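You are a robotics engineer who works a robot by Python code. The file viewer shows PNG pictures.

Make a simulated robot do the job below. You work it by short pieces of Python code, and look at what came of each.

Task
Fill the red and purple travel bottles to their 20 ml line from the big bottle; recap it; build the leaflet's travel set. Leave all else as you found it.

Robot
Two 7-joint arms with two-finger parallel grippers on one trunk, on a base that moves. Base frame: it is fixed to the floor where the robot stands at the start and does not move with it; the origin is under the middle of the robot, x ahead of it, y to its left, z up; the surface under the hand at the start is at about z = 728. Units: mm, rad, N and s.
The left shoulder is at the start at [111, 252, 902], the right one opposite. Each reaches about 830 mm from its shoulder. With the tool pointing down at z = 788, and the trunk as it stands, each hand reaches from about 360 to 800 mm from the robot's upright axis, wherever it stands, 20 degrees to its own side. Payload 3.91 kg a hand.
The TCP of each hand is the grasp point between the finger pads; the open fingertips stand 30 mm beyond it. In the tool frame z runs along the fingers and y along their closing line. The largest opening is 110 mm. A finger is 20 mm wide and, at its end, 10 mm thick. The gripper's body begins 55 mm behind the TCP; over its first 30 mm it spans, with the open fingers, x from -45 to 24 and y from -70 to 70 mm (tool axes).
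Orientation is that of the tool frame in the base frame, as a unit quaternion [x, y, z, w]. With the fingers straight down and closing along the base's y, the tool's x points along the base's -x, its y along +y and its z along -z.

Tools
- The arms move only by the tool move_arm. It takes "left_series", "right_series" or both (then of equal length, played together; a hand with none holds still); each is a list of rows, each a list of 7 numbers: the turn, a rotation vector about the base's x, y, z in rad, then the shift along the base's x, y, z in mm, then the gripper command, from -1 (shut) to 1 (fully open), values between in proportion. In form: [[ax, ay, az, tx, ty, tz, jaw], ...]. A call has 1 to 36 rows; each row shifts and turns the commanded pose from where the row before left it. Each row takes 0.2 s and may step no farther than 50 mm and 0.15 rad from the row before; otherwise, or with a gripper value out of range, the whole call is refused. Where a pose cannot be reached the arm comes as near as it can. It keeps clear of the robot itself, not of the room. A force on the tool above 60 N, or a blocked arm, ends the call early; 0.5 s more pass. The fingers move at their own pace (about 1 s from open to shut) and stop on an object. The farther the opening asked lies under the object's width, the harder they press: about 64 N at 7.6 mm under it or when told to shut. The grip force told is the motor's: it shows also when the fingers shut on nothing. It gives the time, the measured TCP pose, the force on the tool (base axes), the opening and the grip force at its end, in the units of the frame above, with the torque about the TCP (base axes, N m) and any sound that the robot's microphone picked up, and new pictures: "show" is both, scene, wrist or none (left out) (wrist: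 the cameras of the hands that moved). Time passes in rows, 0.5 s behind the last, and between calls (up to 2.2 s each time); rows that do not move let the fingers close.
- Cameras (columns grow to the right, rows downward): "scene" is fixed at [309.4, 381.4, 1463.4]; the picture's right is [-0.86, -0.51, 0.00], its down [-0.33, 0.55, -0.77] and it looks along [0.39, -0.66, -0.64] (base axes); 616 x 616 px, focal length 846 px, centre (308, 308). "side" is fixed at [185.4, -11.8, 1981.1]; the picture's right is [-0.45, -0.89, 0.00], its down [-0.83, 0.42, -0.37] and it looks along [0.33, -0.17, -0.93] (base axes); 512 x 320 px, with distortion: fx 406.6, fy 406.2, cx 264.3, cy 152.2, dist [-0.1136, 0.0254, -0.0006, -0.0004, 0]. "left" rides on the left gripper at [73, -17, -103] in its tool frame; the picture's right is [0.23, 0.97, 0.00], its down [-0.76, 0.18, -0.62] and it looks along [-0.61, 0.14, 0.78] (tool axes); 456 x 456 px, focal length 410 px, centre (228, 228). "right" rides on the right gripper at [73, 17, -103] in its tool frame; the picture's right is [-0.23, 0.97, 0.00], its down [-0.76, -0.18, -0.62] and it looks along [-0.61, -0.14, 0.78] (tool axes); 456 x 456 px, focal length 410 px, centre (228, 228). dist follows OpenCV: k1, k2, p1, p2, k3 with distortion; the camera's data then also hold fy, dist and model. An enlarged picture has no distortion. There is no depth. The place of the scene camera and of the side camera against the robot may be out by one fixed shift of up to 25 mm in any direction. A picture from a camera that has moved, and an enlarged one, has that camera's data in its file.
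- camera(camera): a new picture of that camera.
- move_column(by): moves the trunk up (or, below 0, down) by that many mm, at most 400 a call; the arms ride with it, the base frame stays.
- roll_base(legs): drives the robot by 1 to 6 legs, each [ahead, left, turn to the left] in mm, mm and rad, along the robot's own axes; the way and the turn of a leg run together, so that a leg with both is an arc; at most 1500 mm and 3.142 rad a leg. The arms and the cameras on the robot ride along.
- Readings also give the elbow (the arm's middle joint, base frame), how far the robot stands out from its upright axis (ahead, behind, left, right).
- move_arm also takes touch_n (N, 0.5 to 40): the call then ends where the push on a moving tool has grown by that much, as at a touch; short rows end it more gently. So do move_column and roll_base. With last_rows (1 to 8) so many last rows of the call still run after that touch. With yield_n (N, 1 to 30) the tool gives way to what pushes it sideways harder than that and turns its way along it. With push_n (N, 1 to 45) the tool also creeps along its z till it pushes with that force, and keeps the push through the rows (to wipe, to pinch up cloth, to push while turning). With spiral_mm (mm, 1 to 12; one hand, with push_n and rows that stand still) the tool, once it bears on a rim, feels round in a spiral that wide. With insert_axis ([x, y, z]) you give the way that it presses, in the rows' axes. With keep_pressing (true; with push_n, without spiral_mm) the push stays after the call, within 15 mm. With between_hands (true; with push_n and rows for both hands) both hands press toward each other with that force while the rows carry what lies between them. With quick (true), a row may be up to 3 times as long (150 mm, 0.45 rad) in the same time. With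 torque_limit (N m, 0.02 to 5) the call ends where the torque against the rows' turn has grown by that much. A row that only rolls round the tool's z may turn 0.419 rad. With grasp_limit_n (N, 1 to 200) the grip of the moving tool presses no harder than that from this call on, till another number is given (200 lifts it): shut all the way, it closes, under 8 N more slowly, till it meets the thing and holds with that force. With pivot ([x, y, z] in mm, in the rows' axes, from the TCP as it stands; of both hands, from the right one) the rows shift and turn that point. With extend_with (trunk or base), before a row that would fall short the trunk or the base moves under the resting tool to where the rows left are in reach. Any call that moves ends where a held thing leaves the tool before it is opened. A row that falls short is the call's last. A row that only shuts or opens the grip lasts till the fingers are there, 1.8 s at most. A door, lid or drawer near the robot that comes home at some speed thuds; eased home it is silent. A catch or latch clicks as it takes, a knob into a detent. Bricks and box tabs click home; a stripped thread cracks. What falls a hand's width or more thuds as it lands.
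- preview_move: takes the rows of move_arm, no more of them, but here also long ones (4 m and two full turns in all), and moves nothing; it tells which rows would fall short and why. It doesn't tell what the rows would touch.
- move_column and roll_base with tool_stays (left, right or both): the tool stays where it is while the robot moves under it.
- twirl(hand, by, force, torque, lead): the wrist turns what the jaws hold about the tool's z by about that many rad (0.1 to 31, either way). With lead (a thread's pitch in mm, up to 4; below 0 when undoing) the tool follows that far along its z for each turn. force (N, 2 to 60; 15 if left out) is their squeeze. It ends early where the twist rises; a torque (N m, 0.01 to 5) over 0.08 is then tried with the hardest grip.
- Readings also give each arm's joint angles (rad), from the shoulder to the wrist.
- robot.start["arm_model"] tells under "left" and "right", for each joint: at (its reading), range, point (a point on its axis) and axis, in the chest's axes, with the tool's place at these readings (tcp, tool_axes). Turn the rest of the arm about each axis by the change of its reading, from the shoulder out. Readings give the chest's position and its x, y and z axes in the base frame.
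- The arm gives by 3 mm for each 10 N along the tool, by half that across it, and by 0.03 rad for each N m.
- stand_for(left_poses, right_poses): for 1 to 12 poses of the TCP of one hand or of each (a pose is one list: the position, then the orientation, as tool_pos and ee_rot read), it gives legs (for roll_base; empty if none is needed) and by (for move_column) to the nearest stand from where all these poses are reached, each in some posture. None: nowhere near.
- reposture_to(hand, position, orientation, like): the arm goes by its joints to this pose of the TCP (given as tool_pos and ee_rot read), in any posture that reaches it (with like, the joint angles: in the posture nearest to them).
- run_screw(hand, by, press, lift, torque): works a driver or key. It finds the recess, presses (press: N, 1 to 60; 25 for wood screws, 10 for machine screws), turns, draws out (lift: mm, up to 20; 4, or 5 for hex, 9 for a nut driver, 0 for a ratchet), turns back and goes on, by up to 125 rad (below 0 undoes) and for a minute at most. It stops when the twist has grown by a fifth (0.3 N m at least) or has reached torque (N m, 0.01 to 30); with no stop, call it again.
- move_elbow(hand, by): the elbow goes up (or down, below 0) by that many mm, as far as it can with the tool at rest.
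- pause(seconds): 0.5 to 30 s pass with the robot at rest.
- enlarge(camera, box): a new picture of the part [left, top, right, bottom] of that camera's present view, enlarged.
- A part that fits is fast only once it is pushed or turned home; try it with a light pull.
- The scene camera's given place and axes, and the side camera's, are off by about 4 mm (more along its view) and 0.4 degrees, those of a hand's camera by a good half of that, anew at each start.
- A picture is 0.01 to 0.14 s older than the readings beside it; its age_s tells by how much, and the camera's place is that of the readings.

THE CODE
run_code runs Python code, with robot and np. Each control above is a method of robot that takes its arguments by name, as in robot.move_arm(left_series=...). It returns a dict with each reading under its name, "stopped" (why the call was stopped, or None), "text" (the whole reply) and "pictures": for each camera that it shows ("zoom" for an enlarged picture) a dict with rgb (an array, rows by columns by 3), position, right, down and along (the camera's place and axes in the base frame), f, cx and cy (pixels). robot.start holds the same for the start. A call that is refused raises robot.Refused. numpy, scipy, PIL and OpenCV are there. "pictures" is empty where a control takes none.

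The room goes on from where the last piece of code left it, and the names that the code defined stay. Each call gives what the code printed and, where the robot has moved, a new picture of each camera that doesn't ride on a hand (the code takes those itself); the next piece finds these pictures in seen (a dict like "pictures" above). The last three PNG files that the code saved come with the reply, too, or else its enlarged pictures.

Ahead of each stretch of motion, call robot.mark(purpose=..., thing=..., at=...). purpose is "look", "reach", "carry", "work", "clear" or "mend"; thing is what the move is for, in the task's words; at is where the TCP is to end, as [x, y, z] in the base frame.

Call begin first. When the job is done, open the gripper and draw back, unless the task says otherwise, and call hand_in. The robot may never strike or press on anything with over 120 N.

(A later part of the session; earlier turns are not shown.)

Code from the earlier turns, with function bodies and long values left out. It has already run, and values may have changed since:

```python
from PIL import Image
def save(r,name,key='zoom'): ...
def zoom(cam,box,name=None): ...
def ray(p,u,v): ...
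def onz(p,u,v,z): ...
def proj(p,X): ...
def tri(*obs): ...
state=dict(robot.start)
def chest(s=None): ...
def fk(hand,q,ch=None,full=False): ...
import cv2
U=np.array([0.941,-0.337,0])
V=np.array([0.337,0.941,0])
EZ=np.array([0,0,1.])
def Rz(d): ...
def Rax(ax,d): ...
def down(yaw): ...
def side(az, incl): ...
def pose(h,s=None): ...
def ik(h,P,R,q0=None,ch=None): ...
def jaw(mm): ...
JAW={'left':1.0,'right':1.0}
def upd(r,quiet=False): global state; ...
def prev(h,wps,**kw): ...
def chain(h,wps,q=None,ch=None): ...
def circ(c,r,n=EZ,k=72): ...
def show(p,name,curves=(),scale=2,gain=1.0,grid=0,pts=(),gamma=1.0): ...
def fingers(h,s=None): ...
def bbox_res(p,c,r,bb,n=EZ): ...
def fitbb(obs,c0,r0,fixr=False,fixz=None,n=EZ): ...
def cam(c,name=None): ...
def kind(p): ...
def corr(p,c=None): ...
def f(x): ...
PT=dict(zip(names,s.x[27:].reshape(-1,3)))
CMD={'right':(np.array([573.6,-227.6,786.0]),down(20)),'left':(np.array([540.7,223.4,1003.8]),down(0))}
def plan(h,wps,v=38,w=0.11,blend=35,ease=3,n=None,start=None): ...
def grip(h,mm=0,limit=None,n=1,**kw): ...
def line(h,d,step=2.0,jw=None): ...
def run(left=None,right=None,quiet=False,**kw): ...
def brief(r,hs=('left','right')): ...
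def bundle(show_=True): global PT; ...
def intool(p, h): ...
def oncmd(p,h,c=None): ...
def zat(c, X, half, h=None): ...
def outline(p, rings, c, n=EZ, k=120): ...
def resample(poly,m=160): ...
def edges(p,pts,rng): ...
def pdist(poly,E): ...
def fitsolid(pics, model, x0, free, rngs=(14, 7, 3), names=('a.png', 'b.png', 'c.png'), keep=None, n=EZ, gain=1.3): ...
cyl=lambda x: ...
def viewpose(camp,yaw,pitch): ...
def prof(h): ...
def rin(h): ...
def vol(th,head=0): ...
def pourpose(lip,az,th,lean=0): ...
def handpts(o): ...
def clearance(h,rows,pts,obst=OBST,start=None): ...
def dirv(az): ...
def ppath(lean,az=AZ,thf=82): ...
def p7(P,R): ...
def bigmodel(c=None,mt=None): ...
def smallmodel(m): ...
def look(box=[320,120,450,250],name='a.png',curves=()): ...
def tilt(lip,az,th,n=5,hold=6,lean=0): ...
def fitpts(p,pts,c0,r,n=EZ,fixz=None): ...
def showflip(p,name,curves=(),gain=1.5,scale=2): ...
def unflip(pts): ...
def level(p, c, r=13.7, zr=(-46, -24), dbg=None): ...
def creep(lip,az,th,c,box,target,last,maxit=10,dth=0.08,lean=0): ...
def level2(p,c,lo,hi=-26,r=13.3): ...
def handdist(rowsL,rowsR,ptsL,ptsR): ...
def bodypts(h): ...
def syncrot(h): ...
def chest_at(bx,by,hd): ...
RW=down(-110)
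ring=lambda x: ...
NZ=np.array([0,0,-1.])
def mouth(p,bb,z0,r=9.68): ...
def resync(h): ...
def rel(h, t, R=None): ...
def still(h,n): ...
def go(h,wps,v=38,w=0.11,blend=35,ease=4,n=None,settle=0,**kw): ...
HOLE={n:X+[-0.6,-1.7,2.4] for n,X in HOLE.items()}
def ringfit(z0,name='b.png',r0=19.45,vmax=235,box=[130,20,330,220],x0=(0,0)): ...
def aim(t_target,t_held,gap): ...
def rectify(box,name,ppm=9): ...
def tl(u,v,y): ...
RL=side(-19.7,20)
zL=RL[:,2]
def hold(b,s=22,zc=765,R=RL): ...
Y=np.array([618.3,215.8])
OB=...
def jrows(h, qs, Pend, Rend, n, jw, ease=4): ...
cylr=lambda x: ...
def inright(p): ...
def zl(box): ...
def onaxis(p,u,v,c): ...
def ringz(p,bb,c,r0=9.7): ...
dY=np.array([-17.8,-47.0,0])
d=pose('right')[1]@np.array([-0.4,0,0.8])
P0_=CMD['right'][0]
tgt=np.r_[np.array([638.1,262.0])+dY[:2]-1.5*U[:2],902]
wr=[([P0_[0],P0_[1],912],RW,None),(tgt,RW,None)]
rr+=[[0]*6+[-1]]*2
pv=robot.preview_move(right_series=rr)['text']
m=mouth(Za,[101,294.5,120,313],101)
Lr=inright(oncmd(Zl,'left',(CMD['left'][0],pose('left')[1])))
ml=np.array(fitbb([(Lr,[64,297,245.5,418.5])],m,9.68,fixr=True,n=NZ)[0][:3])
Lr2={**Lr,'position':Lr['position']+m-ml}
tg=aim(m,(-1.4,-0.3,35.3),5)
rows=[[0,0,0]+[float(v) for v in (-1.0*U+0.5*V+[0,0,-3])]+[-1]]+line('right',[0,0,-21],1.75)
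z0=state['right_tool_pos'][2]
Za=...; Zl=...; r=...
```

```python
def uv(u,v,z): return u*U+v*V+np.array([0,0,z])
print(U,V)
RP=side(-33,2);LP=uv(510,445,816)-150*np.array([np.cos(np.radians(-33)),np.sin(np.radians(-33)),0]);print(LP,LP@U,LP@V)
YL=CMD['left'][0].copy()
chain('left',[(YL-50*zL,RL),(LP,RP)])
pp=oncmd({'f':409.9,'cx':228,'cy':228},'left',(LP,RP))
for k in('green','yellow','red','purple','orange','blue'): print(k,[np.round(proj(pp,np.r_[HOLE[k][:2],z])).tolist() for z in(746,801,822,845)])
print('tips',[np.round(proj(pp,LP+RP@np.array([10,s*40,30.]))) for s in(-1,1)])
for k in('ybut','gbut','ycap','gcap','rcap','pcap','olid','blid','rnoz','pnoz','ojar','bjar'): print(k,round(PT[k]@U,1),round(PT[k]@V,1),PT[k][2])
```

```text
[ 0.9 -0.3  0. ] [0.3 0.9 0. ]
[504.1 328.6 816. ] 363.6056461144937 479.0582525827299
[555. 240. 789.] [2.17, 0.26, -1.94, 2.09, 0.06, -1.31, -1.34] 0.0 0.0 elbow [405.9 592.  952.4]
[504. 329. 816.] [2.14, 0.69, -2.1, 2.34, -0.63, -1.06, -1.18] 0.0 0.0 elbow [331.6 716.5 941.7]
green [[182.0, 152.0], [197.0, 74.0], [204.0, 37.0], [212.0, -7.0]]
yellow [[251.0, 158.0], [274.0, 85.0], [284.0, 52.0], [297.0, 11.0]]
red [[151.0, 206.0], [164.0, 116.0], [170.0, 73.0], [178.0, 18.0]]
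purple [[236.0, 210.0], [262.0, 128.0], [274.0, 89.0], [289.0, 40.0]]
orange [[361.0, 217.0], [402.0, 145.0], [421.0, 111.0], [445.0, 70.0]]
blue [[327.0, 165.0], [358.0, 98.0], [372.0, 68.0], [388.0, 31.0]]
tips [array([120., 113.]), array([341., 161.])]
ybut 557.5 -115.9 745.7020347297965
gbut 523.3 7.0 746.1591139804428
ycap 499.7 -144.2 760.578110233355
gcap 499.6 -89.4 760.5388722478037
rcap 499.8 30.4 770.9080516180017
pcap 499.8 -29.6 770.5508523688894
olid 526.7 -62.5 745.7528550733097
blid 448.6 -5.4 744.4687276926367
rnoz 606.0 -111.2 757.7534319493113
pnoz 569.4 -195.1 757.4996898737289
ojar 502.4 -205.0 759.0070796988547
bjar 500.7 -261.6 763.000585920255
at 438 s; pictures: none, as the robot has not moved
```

```python
LP=uv(510,445,818)-163*np.array([np.cos(np.radians(-33)),np.sin(np.radians(-33)),0])
robot.mark(purpose='clear',thing='yellow pump',at=[619,216,875])
P0_=CMD['right'][0];YB=PT['ybut'].copy()
rr=plan('right',[([P0_[0],P0_[1],882],pose('right')[1],38),([520,-165,868],RW,24),(np.r_[YB[:2],803],RW,24)],v=42,blend=30,ease=4);rr+=[[0]*6+[rr[-1][6]]]
JAW['left']=jaw(39)
rl=plan('left',[(YL-50*zL,RL,39),(LP,RP,80)],n=len(rr)-5,blend=15,ease=3);rl=[[0]*6+[jaw(39)]]*4+rl+[[0]*6+[jaw(80)]]
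OB['y']=(np.r_[Y,822],14.7);OB.pop('yp',None);OB['rcap']=(PT['rcap'],12.6);OB['pcap']=(PT['pcap'],12.6)
print(len(rr),handdist(rl,rr,np.vstack([handpts(39),bodypts('left')]),np.vstack([handpts(38),bodypts('right')])))
clearance('right',rr,handpts(38),OB);clearance('left',rl,handpts(39),{k:OB[k] for k in 'gy'})
pv=robot.preview_move(left_series=rl,right_series=rr)['text'];print(pv)
if pv.startswith('every'):
    robot.mark(purpose='reach',thing='yellow button',at=[float(v) for v in np.r_[YB[:2],767]])
    r=run(left=rl,right=rr)
    La=cam('left');show(La,'a.png',gain=1.2,grid=50)
    Ra=cam('right');show(Ra,'c.png',gain=1.3,grid=50)
    Za=zoom('right',[188,78,268,158]);show(Za,'b.png',gain=1.4,grid=25)
```

```text
20 [14, 1, 23, 43, 56, 70, 102, 141, 181, 217, 255, 297, 339, 376, 412, 447, 475, 492, 498, 498]
{'g': (21.3, 0), 'y': (6.0, 0), 'b1': (45.2, 10), 'b2': (52.1, 6), 'big': (90.2, 8), 'red': (79.6, 10), 'pur': (43.4, 13), 'rcap': (57.8, 13), 'pcap': (37.9, 15)} zmin 773.0
{'g': (1.5, 3), 'y': (3.5, 5)} zmin 748.0
every row is in reach
t=442.6 left pos [493.4 334.8 819.8] cmd [493.2 335.7 818. ] rot err deg [0.02, 0.11, -0.79] F [0.6, -0.3, 0.0] T [-0.01, 0.0, -0.01] open 79.8 grip 0.1 q [2.15, 0.73, -2.1, 2.38, -0.64, -1.05, -1.19]
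t=442.6 right pos [ 484.  -299.5  801.6] cmd [ 486.  -297.3  803. ] rot err deg [-0.22, -0.29, 0.3] F [0.2, -0.7, -0.2] T [0.03, 0.03, -0.01] open 24.5 grip 0.0 q [2.08, 1.74, -1.4, 1.85, -1.55, 1.58, -0.98]
at 443 s; pictures: scene, side, a.png, c.png, b.png
```

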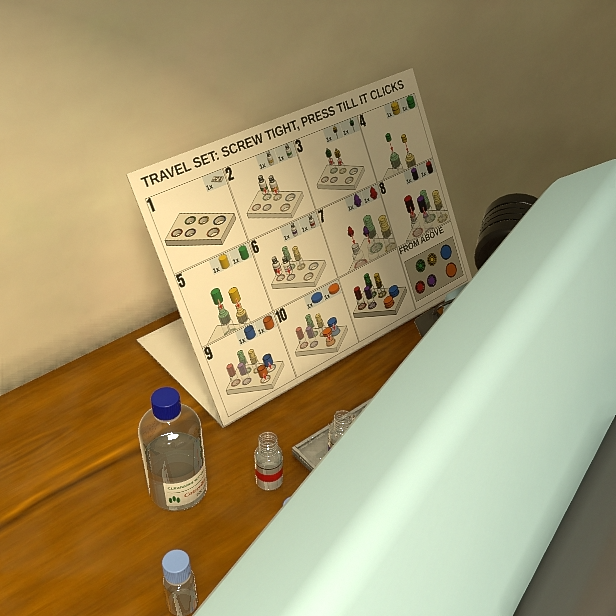

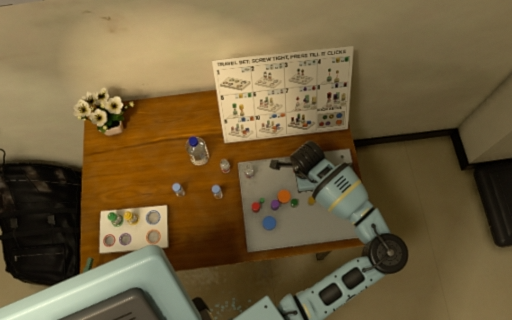

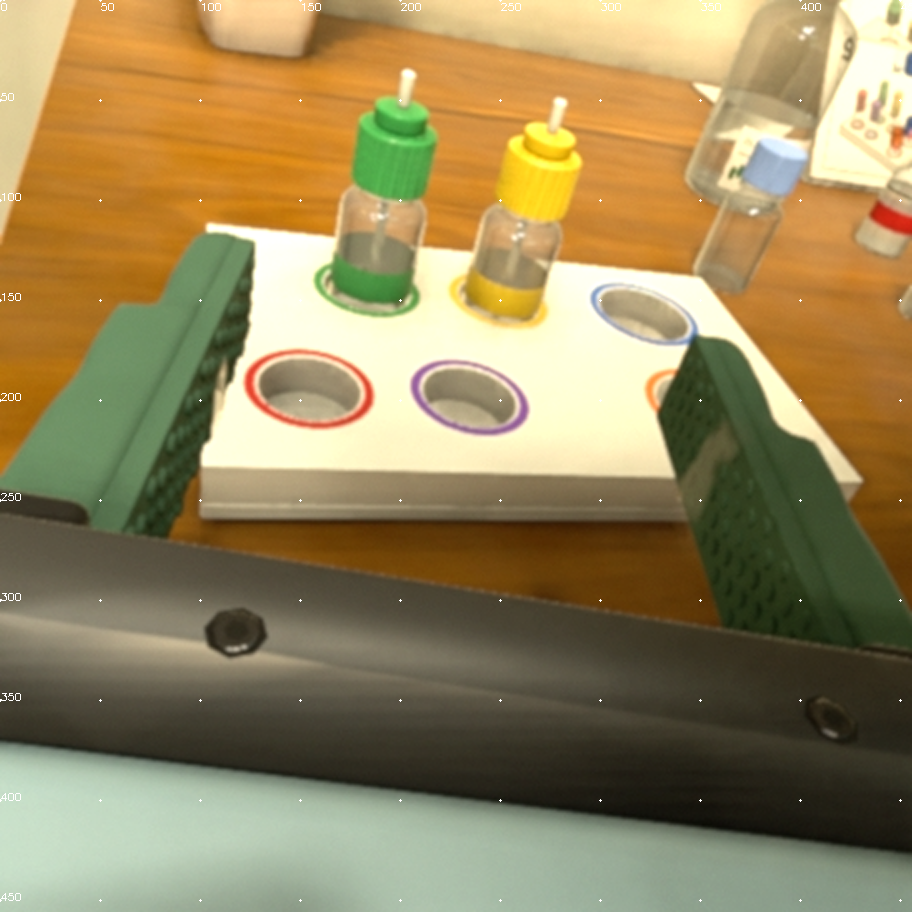

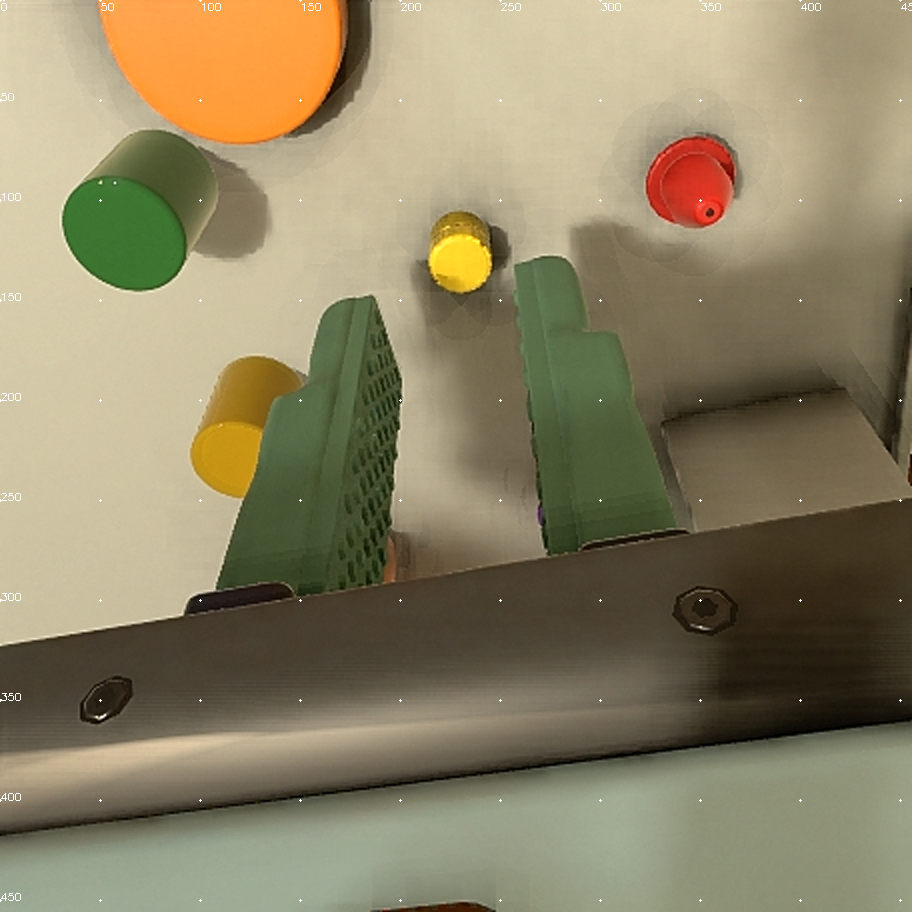

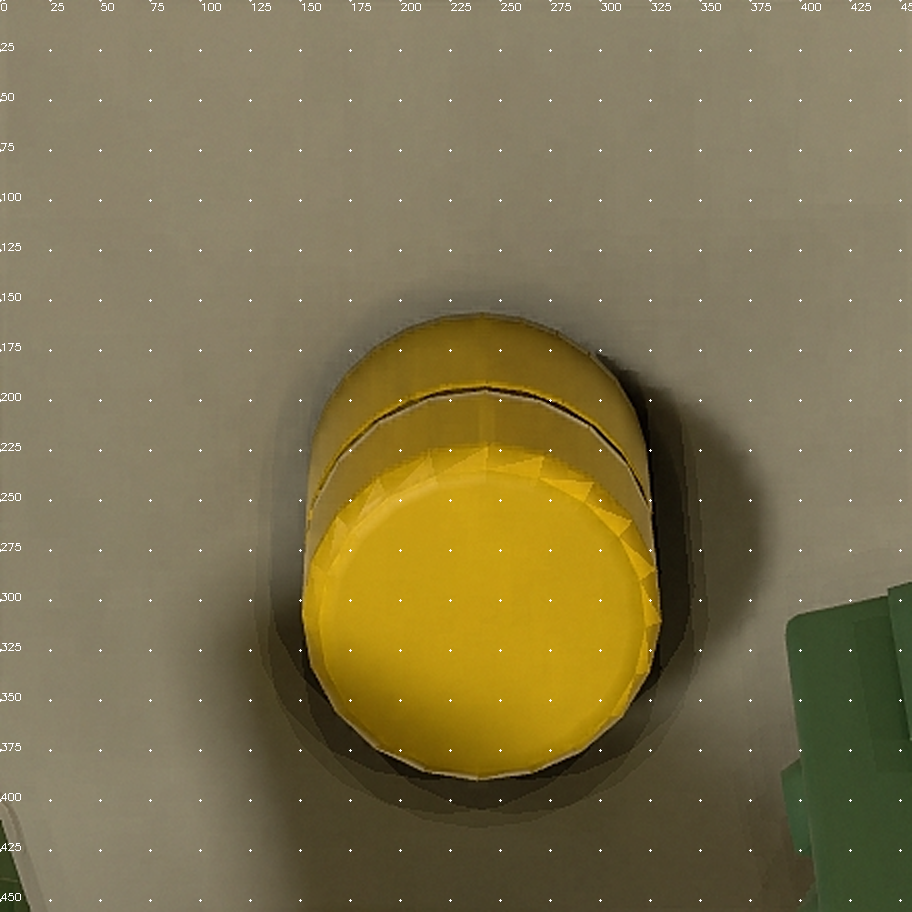

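```python
cylb=lambda x:[([(0,x[3]-.8),(-.8,x[3]),(-x[4],x[3])],x[:3])]
Zt=intool(Za,'right')
xb=fitsolid([Zt],cylb,[-1,1,55.5,6.5,13],[0,1,3,4],rngs=(20,10,5,3),n=NZ,names=['c.png'])
S0=(pose('right'),xb.copy(),Za)
tg=aim(xb[:3],(0,-0.3,22),0);print(tg)
r=go('right',[(tg+[0,0,18],RW,22),(tg,RW,22)],n=7,ease=3,blend=10,settle=1)
Zb=zoom('right',[183,130,273,220])
xb2=fitsolid([intool(Zb,'right')],cylb,[0,-0.3,22,xb[3],xb[4]],[0,1,2,4],rngs=(20,10,5,3),n=NZ,names=['b.png'])
```

```text
fit [-0.6, 0.77, 55.5, 6.6, 13.22] inliers 0.99
[ 487.  -298.3  769.5]
t=444.4 right pos [ 485.7 -298.5  767.1] cmd [ 487.  -298.3  769.5] rot err deg [-0.22, -0.29, 0.21] F [-0.4, 0.2, -0.2] T [0.0, -0.04, -0.03] open 22.8 grip 0.1 q [2.02, 1.74, -1.46, 1.84, -1.57, 1.48, -0.98]
fit [0.08, 0.35, 22.31, 6.6, 13.25] inliers 0.97
at 444 s; pictures: scene, side, c.png, b.png
```

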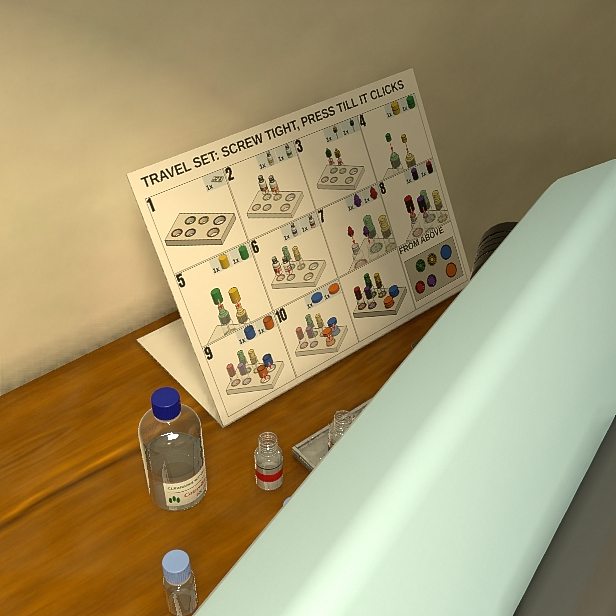

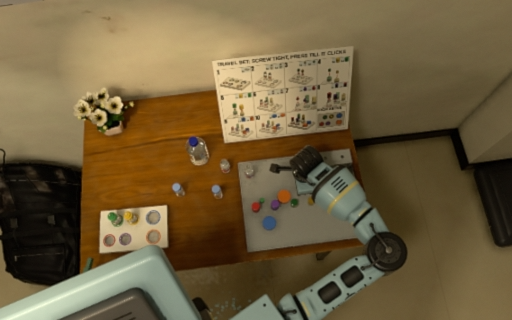

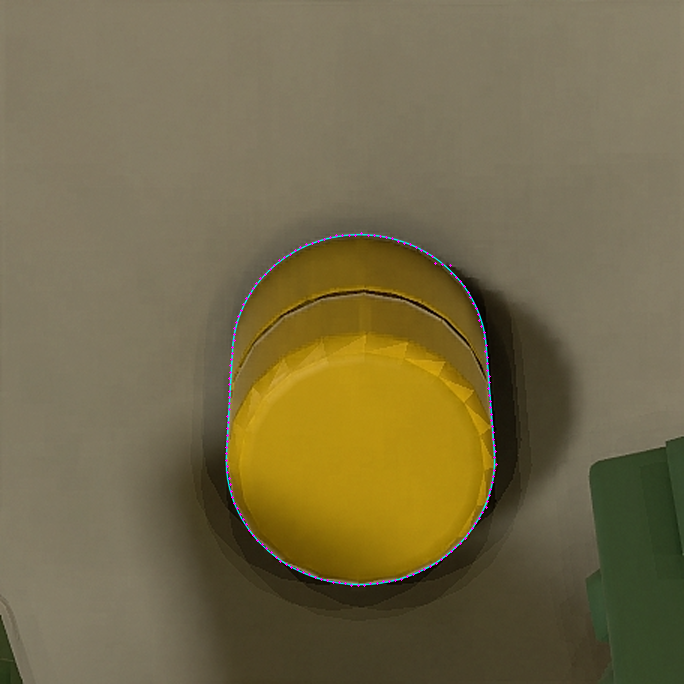

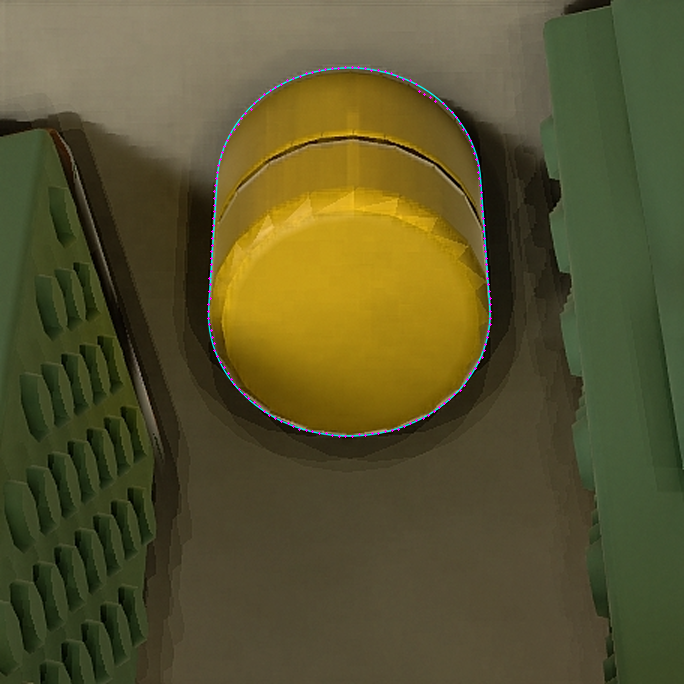

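```python
d=pose('right')[1]@np.array([0,0.5,1.3])
r=run(right=[[0,0,0]+[float(v) for v in d]+[jaw(19)],[0]*6+[-1]],grasp_limit_n=50)
P0_=CMD['right'][0]
YS=np.array([618.6,216.8])
wr=[([P0_[0],P0_[1],815],RW,None),([520,-165,868],RW,None),(np.r_[YS,868],RW,None)]
rr=plan('right',wr,v=42,blend=25,ease=4);rr+=[[0]*6+[-1]]*2
bp=np.vstack([handpts(13),circ((0,0,34.5),6.6,EZ,8)]);clearance('right',rr,bp,OB)
pv=robot.preview_move(right_series=rr)['text'];print(pv)
if pv.startswith('every') and 10<r['right_opening']<14:
    robot.mark(purpose='carry',thing='yellow button',at=[float(v) for v in np.r_[YS,848]])
    r=run(right=rr)
    Zb=zoom('right',[183,130,273,220]);Za=zoom('right',[178,70,278,170]);Zl=zoom('left',[240,0,330,90])
    show(Za,'a.png',gain=1.1,grid=25);show(Zl,'c.png',gain=1.1,grid=25)
    xb2=fitsolid([intool(Zb,'right')],cylb,[0,-0.3,21,6.6,13.22],[0,1,2],rngs=(20,10,5,3),n=NZ,names=['b.png'],keep=lambda i,j,E:(E[:,1]<120)|(E[:,1]>260))
```

```text
t=445.2 right pos [ 484.9 -298.6  766.3] cmd [ 487.5 -298.5  768.2] rot err deg [-0.22, -0.29, 0.21] F [0.7, 0.4, 0.3] T [0.03, -0.03, 0.01] open 11.5 grip 49.1 q [2.02, 1.74, -1.46, 1.84, -1.57, 1.48, -0.98]
{'g': (29.4, 18), 'y': (11.5, 16), 'b1': (37.5, 9), 'b2': (49.9, 12), 'big': (87.5, 10), 'red': (87.8, 8), 'pur': (51.5, 6), 'rcap': (64.0, 5), 'pcap': (47.3, 4)} zmin 738.6
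every row is in reach
  ! right_mean force: [-0.32, -0.1, 0.26]
t=449.6 right pos [617.8 215.5 867.1] cmd [618.6 216.8 868. ] rot err deg [0.07, -0.09, 0.21] F [0.1, -0.2, 0.4] T [-0.02, 0.0, 0.0] open 11.5 grip 48.5 q [2.26, 0.37, -1.39, 1.46, -1.56, 1.77, 0.0]
fit [-0.06, -0.67, 22.03, 6.6, 13.22] inliers 0.92
at 450 s; pictures: scene, side, a.png, c.png, b.png
```

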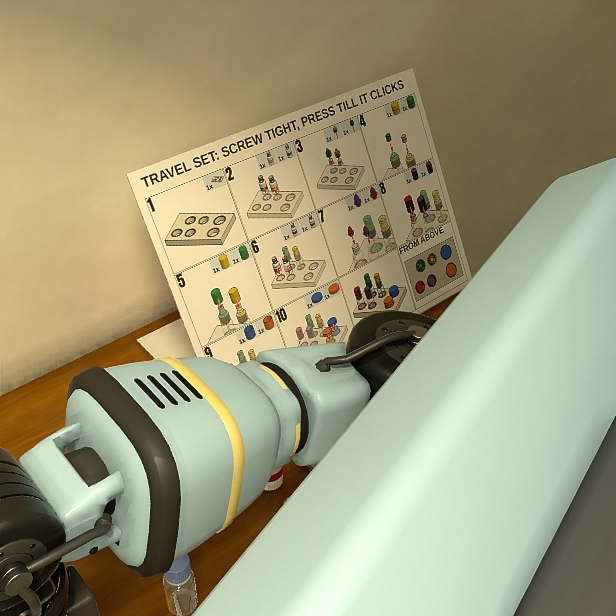

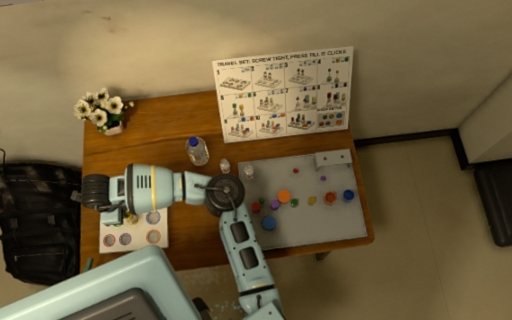

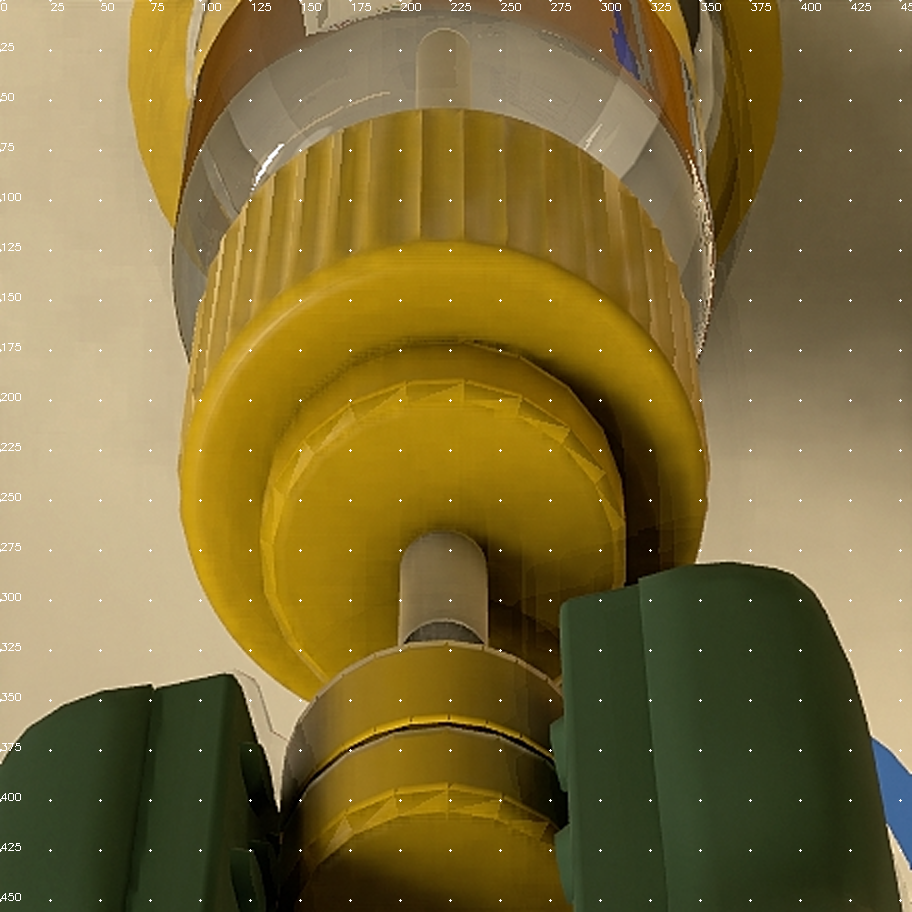

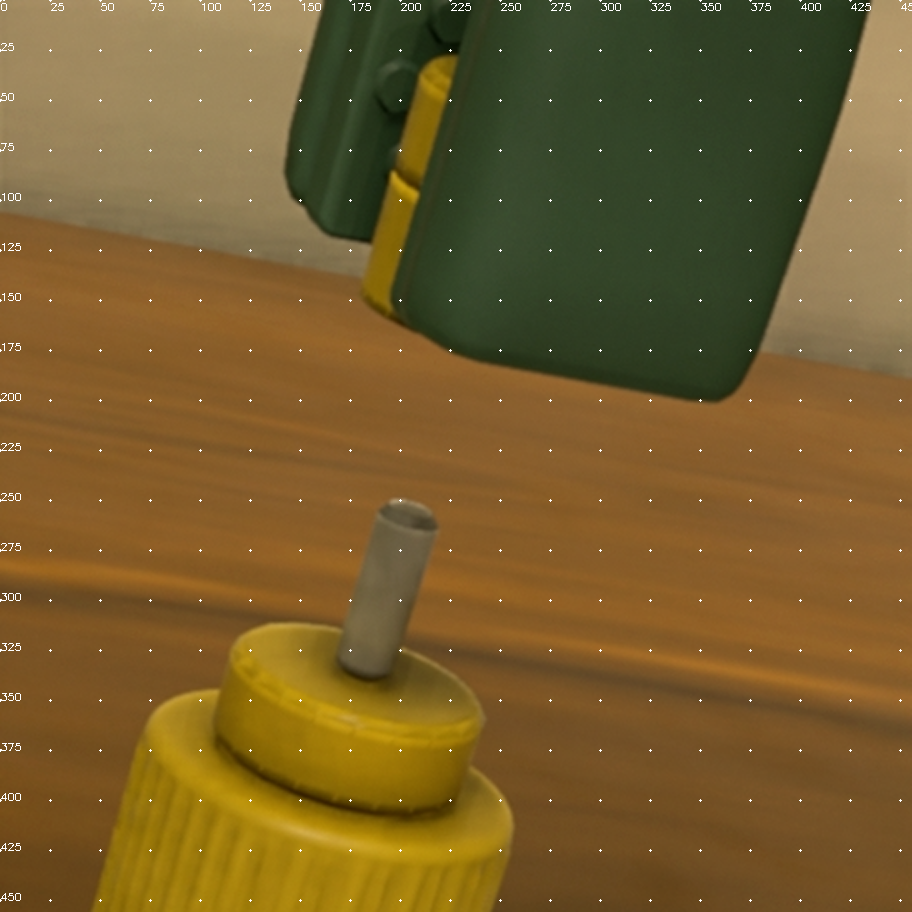

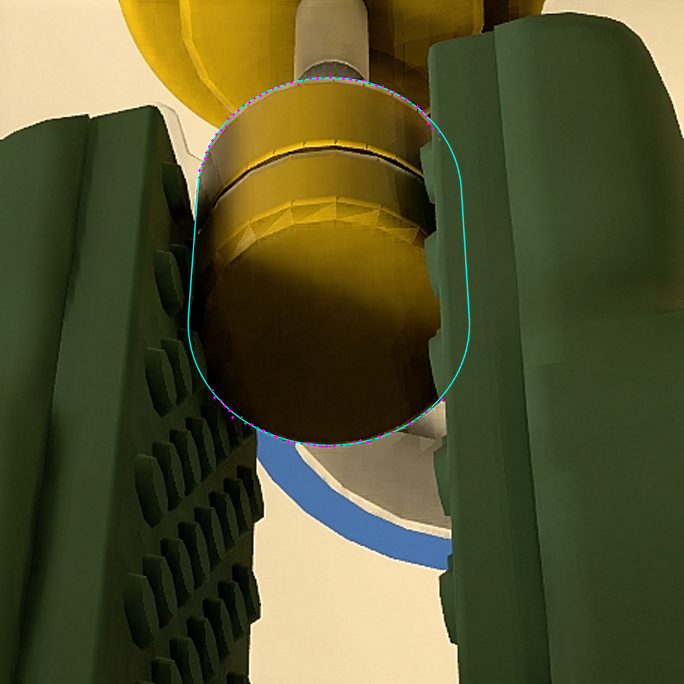

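```python
def leftr(Z): return inright(oncmd(Z,'left',(CMD['left'][0],pose('left')[1])))
Zt=intool(Za,'right')
xc=fitsolid([Zt],cylr,[0,-0.5,61,12.52,17.8],[0,1,2],rngs=(20,10,5,3),n=NZ,names=['a.png'],keep=lambda i,j,E:(E[:,1]<270)|((E[:,0]<150)&(E[:,1]<345)))
o,d=ray(Zt,222,332);st=o+d*(xc[2]-16.2-o[2])/d[2];print('stem top',st)
Lr=leftr(Zl)
def shift_to(p,u,v,X):
    o,d=ray(p,u,v);e=(X-o)-d*((X-o)@d);print('left camera shift',e);return {**p,'position':o+e}
Lr2=shift_to(Lr,203.5,258,st)
show(Lr2,'c.png',[circ([xb2[0],xb2[1],xb2[2]+h_],6.6,NZ) for h_ in(.8,13.2)]+[circ(xc[:3]+[0,0,1.2],12.52,NZ),circ(st,2,NZ)],gain=1.1)
```

```text
fit [0.62, -0.48, 60.74, 12.52, 17.8] inliers 0.89
stem top [ 0.7 -0.4 44.5]
left camera shift [ 2.7  2.  -2.8]
at 450 s; pictures: a.png, c.png
```

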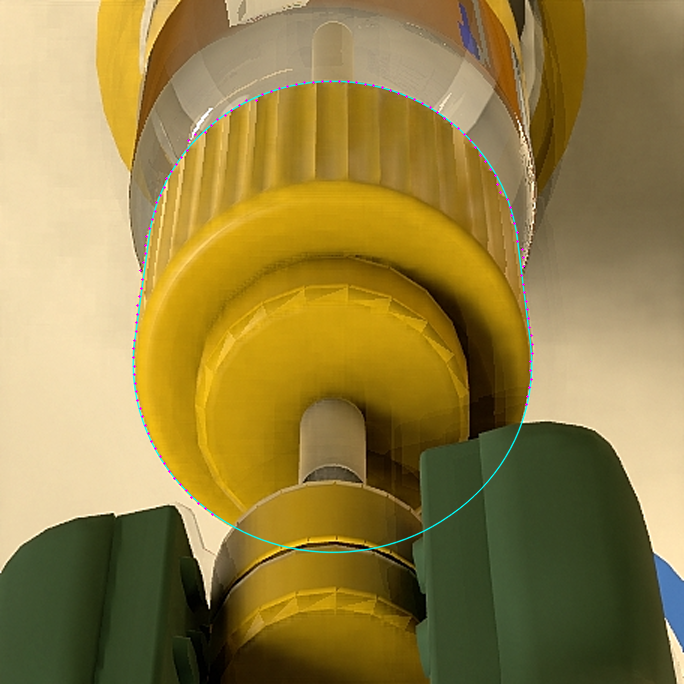

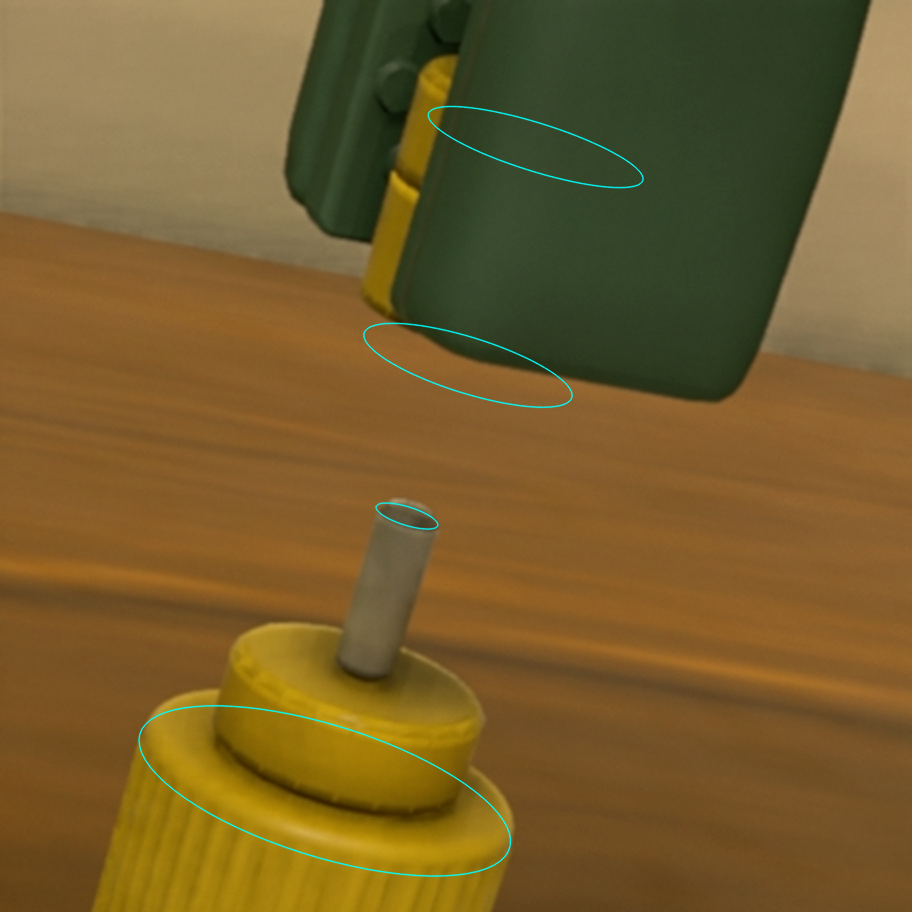

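```python
r=run(right=[[0,0,0,0,0,-3,-1],[0,0,0,0,0,-4,-1],[0,0,0,0,0,-2.4,-1],[0]*6+[-1]])
Za=zoom('right',[178,80,278,180]);Zl=zoom('left',[240,0,330,90])
Zt=intool(Za,'right')
xc=fitsolid([Zt],cylr,[0.6,-0.5,51.3,12.52,17.8],[0,1,2],rngs=(20,10,5,3),n=NZ,names=['a.png'],keep=lambda i,j,E:(E[:,1]<220)|((E[:,0]<150)&(E[:,1]<295)))
show(Zl,'c.png',gain=1.1,grid=25)
```

```text
t=450.6 right pos [617.8 217.7 857.4] cmd [618.6 216.8 858.6] rot err deg [0.07, -0.09, 0.21] F [0.3, -0.7, 0.8] T [0.0, -0.01, -0.02] open 11.5 grip 48.8 q [2.24, 0.37, -1.4, 1.46, -1.57, 1.76, 0.0]
fit [-0.92, -0.1, 50.53, 12.52, 17.8] inliers 0.92
at 451 s; pictures: scene, side, a.png, c.png
```

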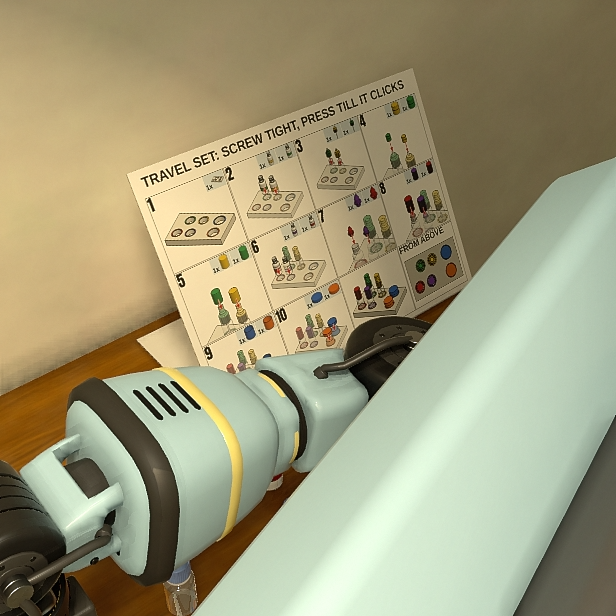

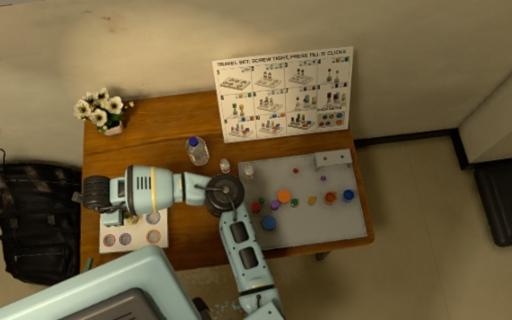

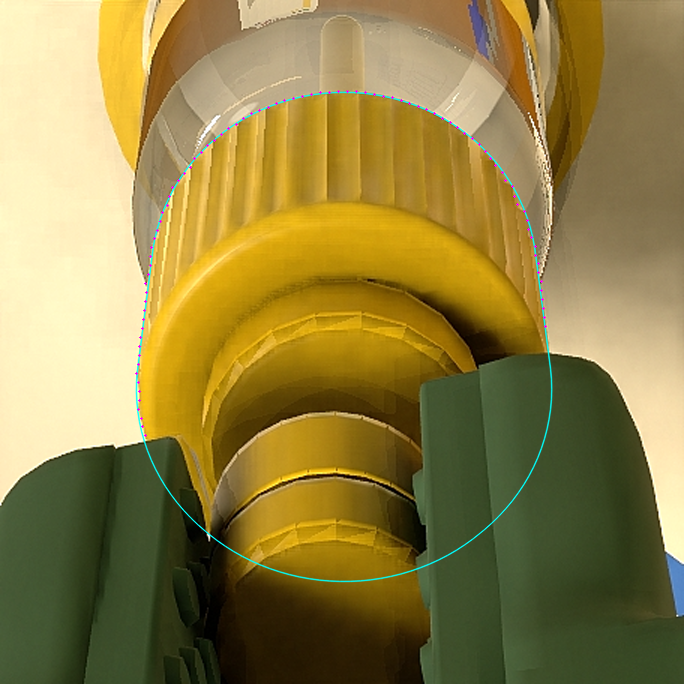

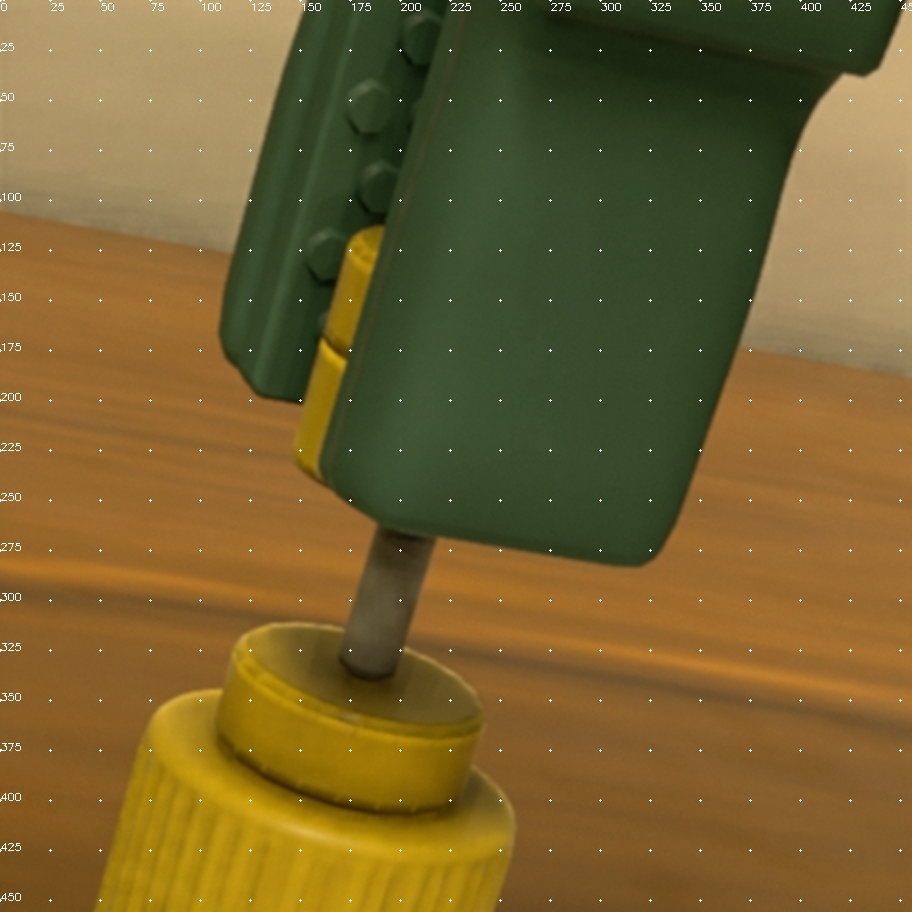

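```python
d=-1.55*V+0.3*U
r=run(right=[[0,0,0,float(d[0]),float(d[1]),-0.3,-1],[0]*6+[-1]])
Za=zoom('right',[178,80,278,180]);Zl=zoom('left',[240,0,330,90])
Zt=intool(Za,'right')
xc=fitsolid([Zt],cylr,[0.6,-0.5,50.3,12.52,17.8],[0,1,2],rngs=(20,10,5,3),n=NZ,names=['a.png'],keep=lambda i,j,E:(E[:,1]<220)|((E[:,0]<150)&(E[:,1]<285)))
show(Zl,'c.png',gain=1.1,grid=25)
```

```text
t=451.1 right pos [617.7 216.  858.3] cmd [618.4 215.2 858.3] rot err deg [0.07, -0.09, 0.21] F [-0.3, 0.1, 0.5] T [0.0, 0.0, 0.01] open 11.5 grip 48.7 q [2.24, 0.38, -1.39, 1.47, -1.57, 1.76, 0.0]
fit [0.61, -0.18, 50.74, 12.52, 17.8] inliers 0.87
at 451 s; pictures: scene, side, a.png, c.png
```

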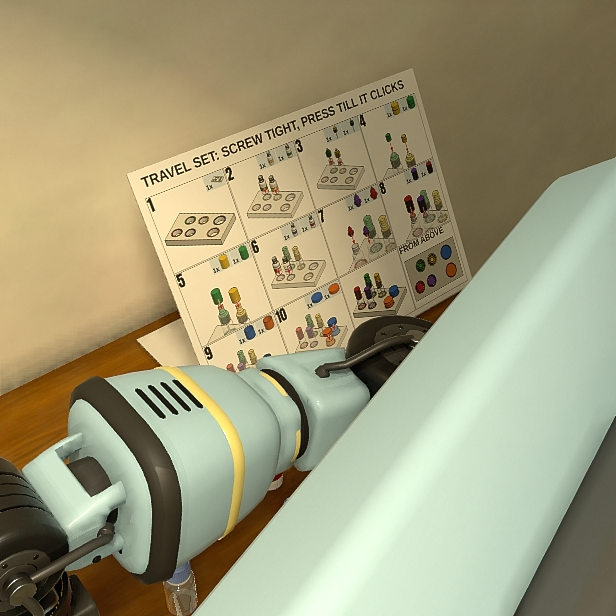

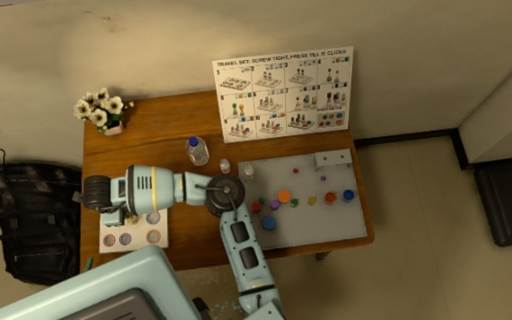

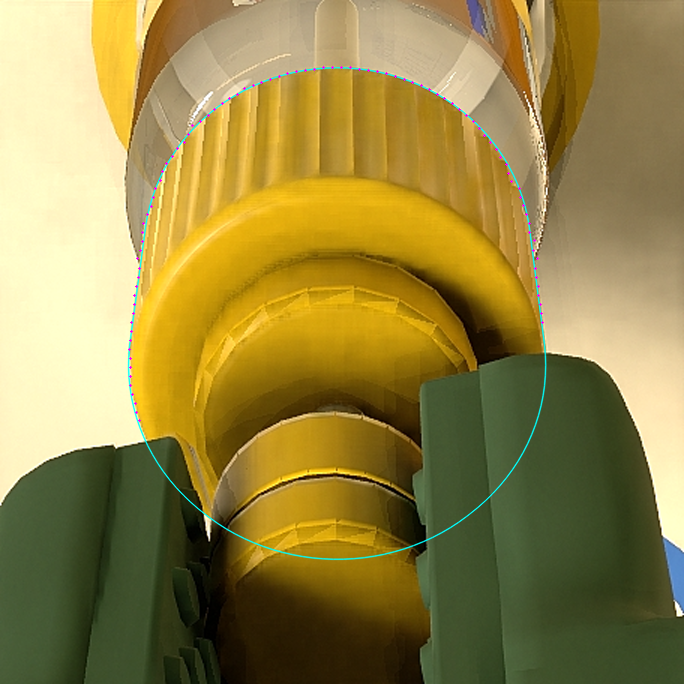

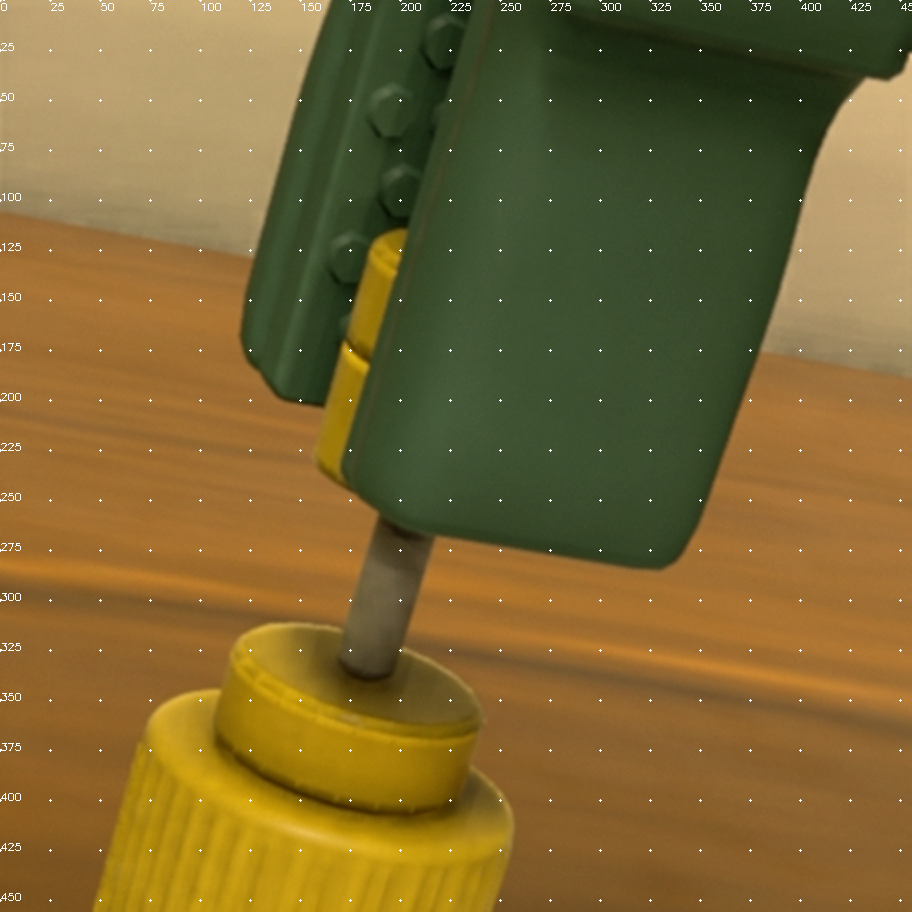

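```python
robot.mark(purpose='work',thing='yellow button',at=[618.4,215.2,848])
r=run(right=line('right',[0,0,-13],1.3),touch_n=4)
Za=zoom('right',[178,100,278,200]);Zl=zoom('left',[240,0,330,90])
show(Za,'a.png',gain=1.1,grid=25);show(Zl,'c.png',gain=1.1,grid=25)
```

```text
! heard: snap
  ! stopped in row 9 (right hand): the force on the tool changed by as much as was asked; the commanded pose now lies on the row's line, as far along as the tool got
t=453.5 right pos [616.8 215.6 850.9] cmd [618.4 215.2 850.9] rot err deg [0.07, -0.09, 0.21] F [1.3, -0.2, 0.9] T [0.01, -0.02, 0.01] open 11.5 grip 49.0 q [2.23, 0.38, -1.4, 1.47, -1.58, 1.75, 0.01]
at 453 s; pictures: scene, side, a.png, c.png
```

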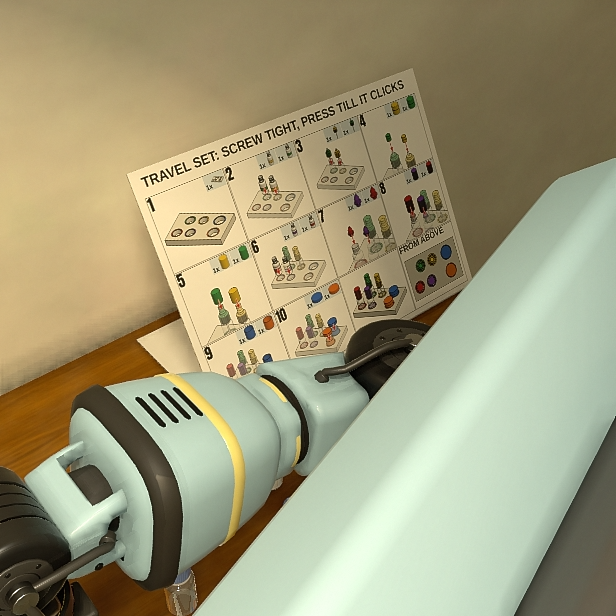

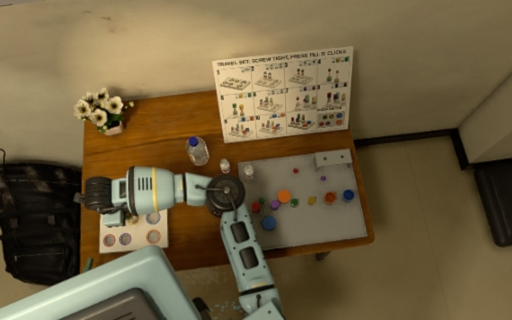

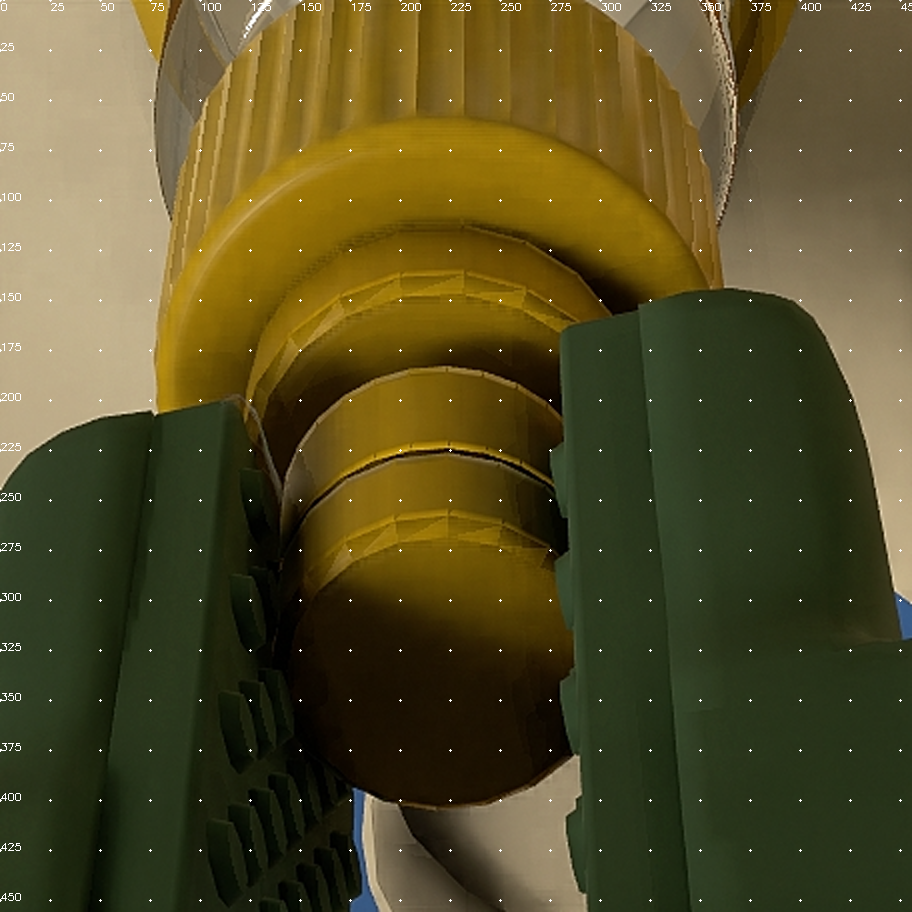

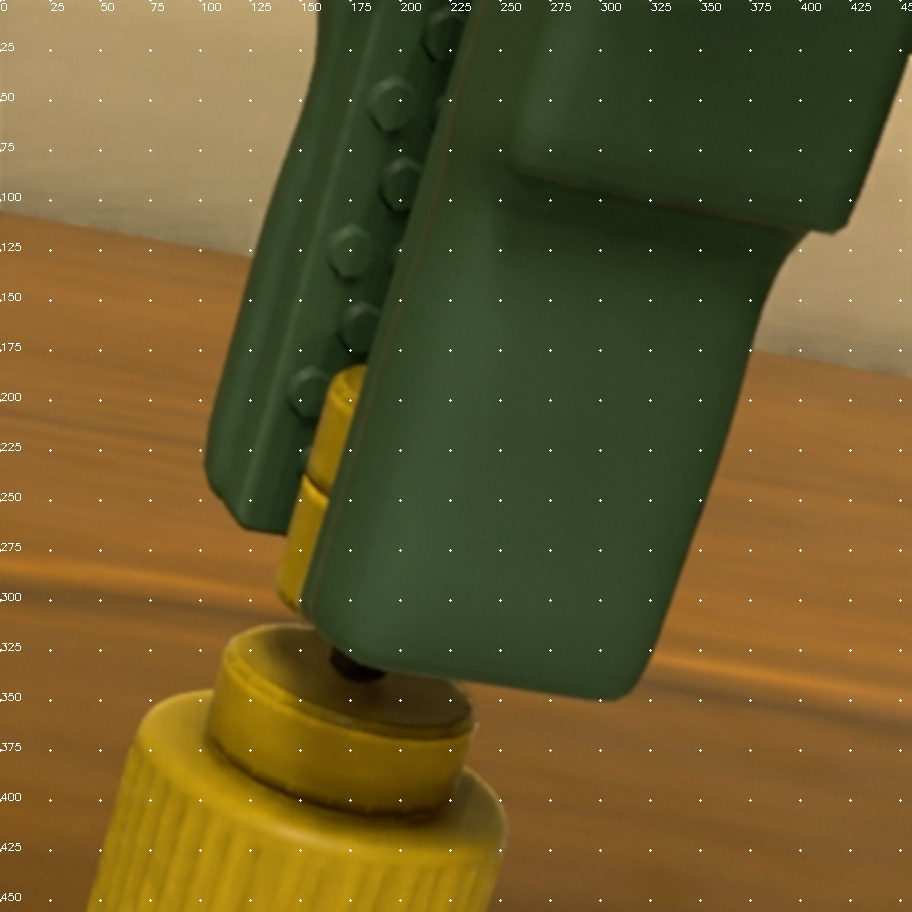

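```python
r=run(right=line('right',[0,0,-6],1.5),touch_n=10)
Z0=zoom('left',[225,20,335,170])
r=run(right=line('right',[0,0,3.5],2)+still('right',1))
Z1=zoom('left',[225,20,335,170])
Image.fromarray(np.hstack([cv2.resize(np.clip(b['rgb']*1.2,0,255).astype(np.uint8),None,fx=1.7,fy=1.7) for b in(Z0,Z1)])).save('a.png')
```

```text
! stopped in row 4 (right hand): the force on the tool changed by as much as was asked; the commanded pose now lies on the row's line, as far along as the tool got
t=455.1 right pos [616.6 215.4 850.7] cmd [618.4 215.2 850.7] rot err deg [0.05, -0.67, 0.21] F [-0.7, -0.4, 2.7] T [-0.01, -0.02, 0.0] open 11.5 grip 48.2 q [2.23, 0.38, -1.4, 1.48, -1.58, 1.74, 0.01]
t=455.7 right pos [616.5 214.5 850.6] cmd [618.4 215.2 854.2] rot err deg [-0.09, -0.07, 0.21] F [-0.5, 0.7, -0.2] T [-0.01, -0.03, -0.03] open 11.5 grip 48.7 q [2.23, 0.38, -1.4, 1.47, -1.58, 1.75, 0.01]
at 456 s; pictures: scene, side, a.png
```

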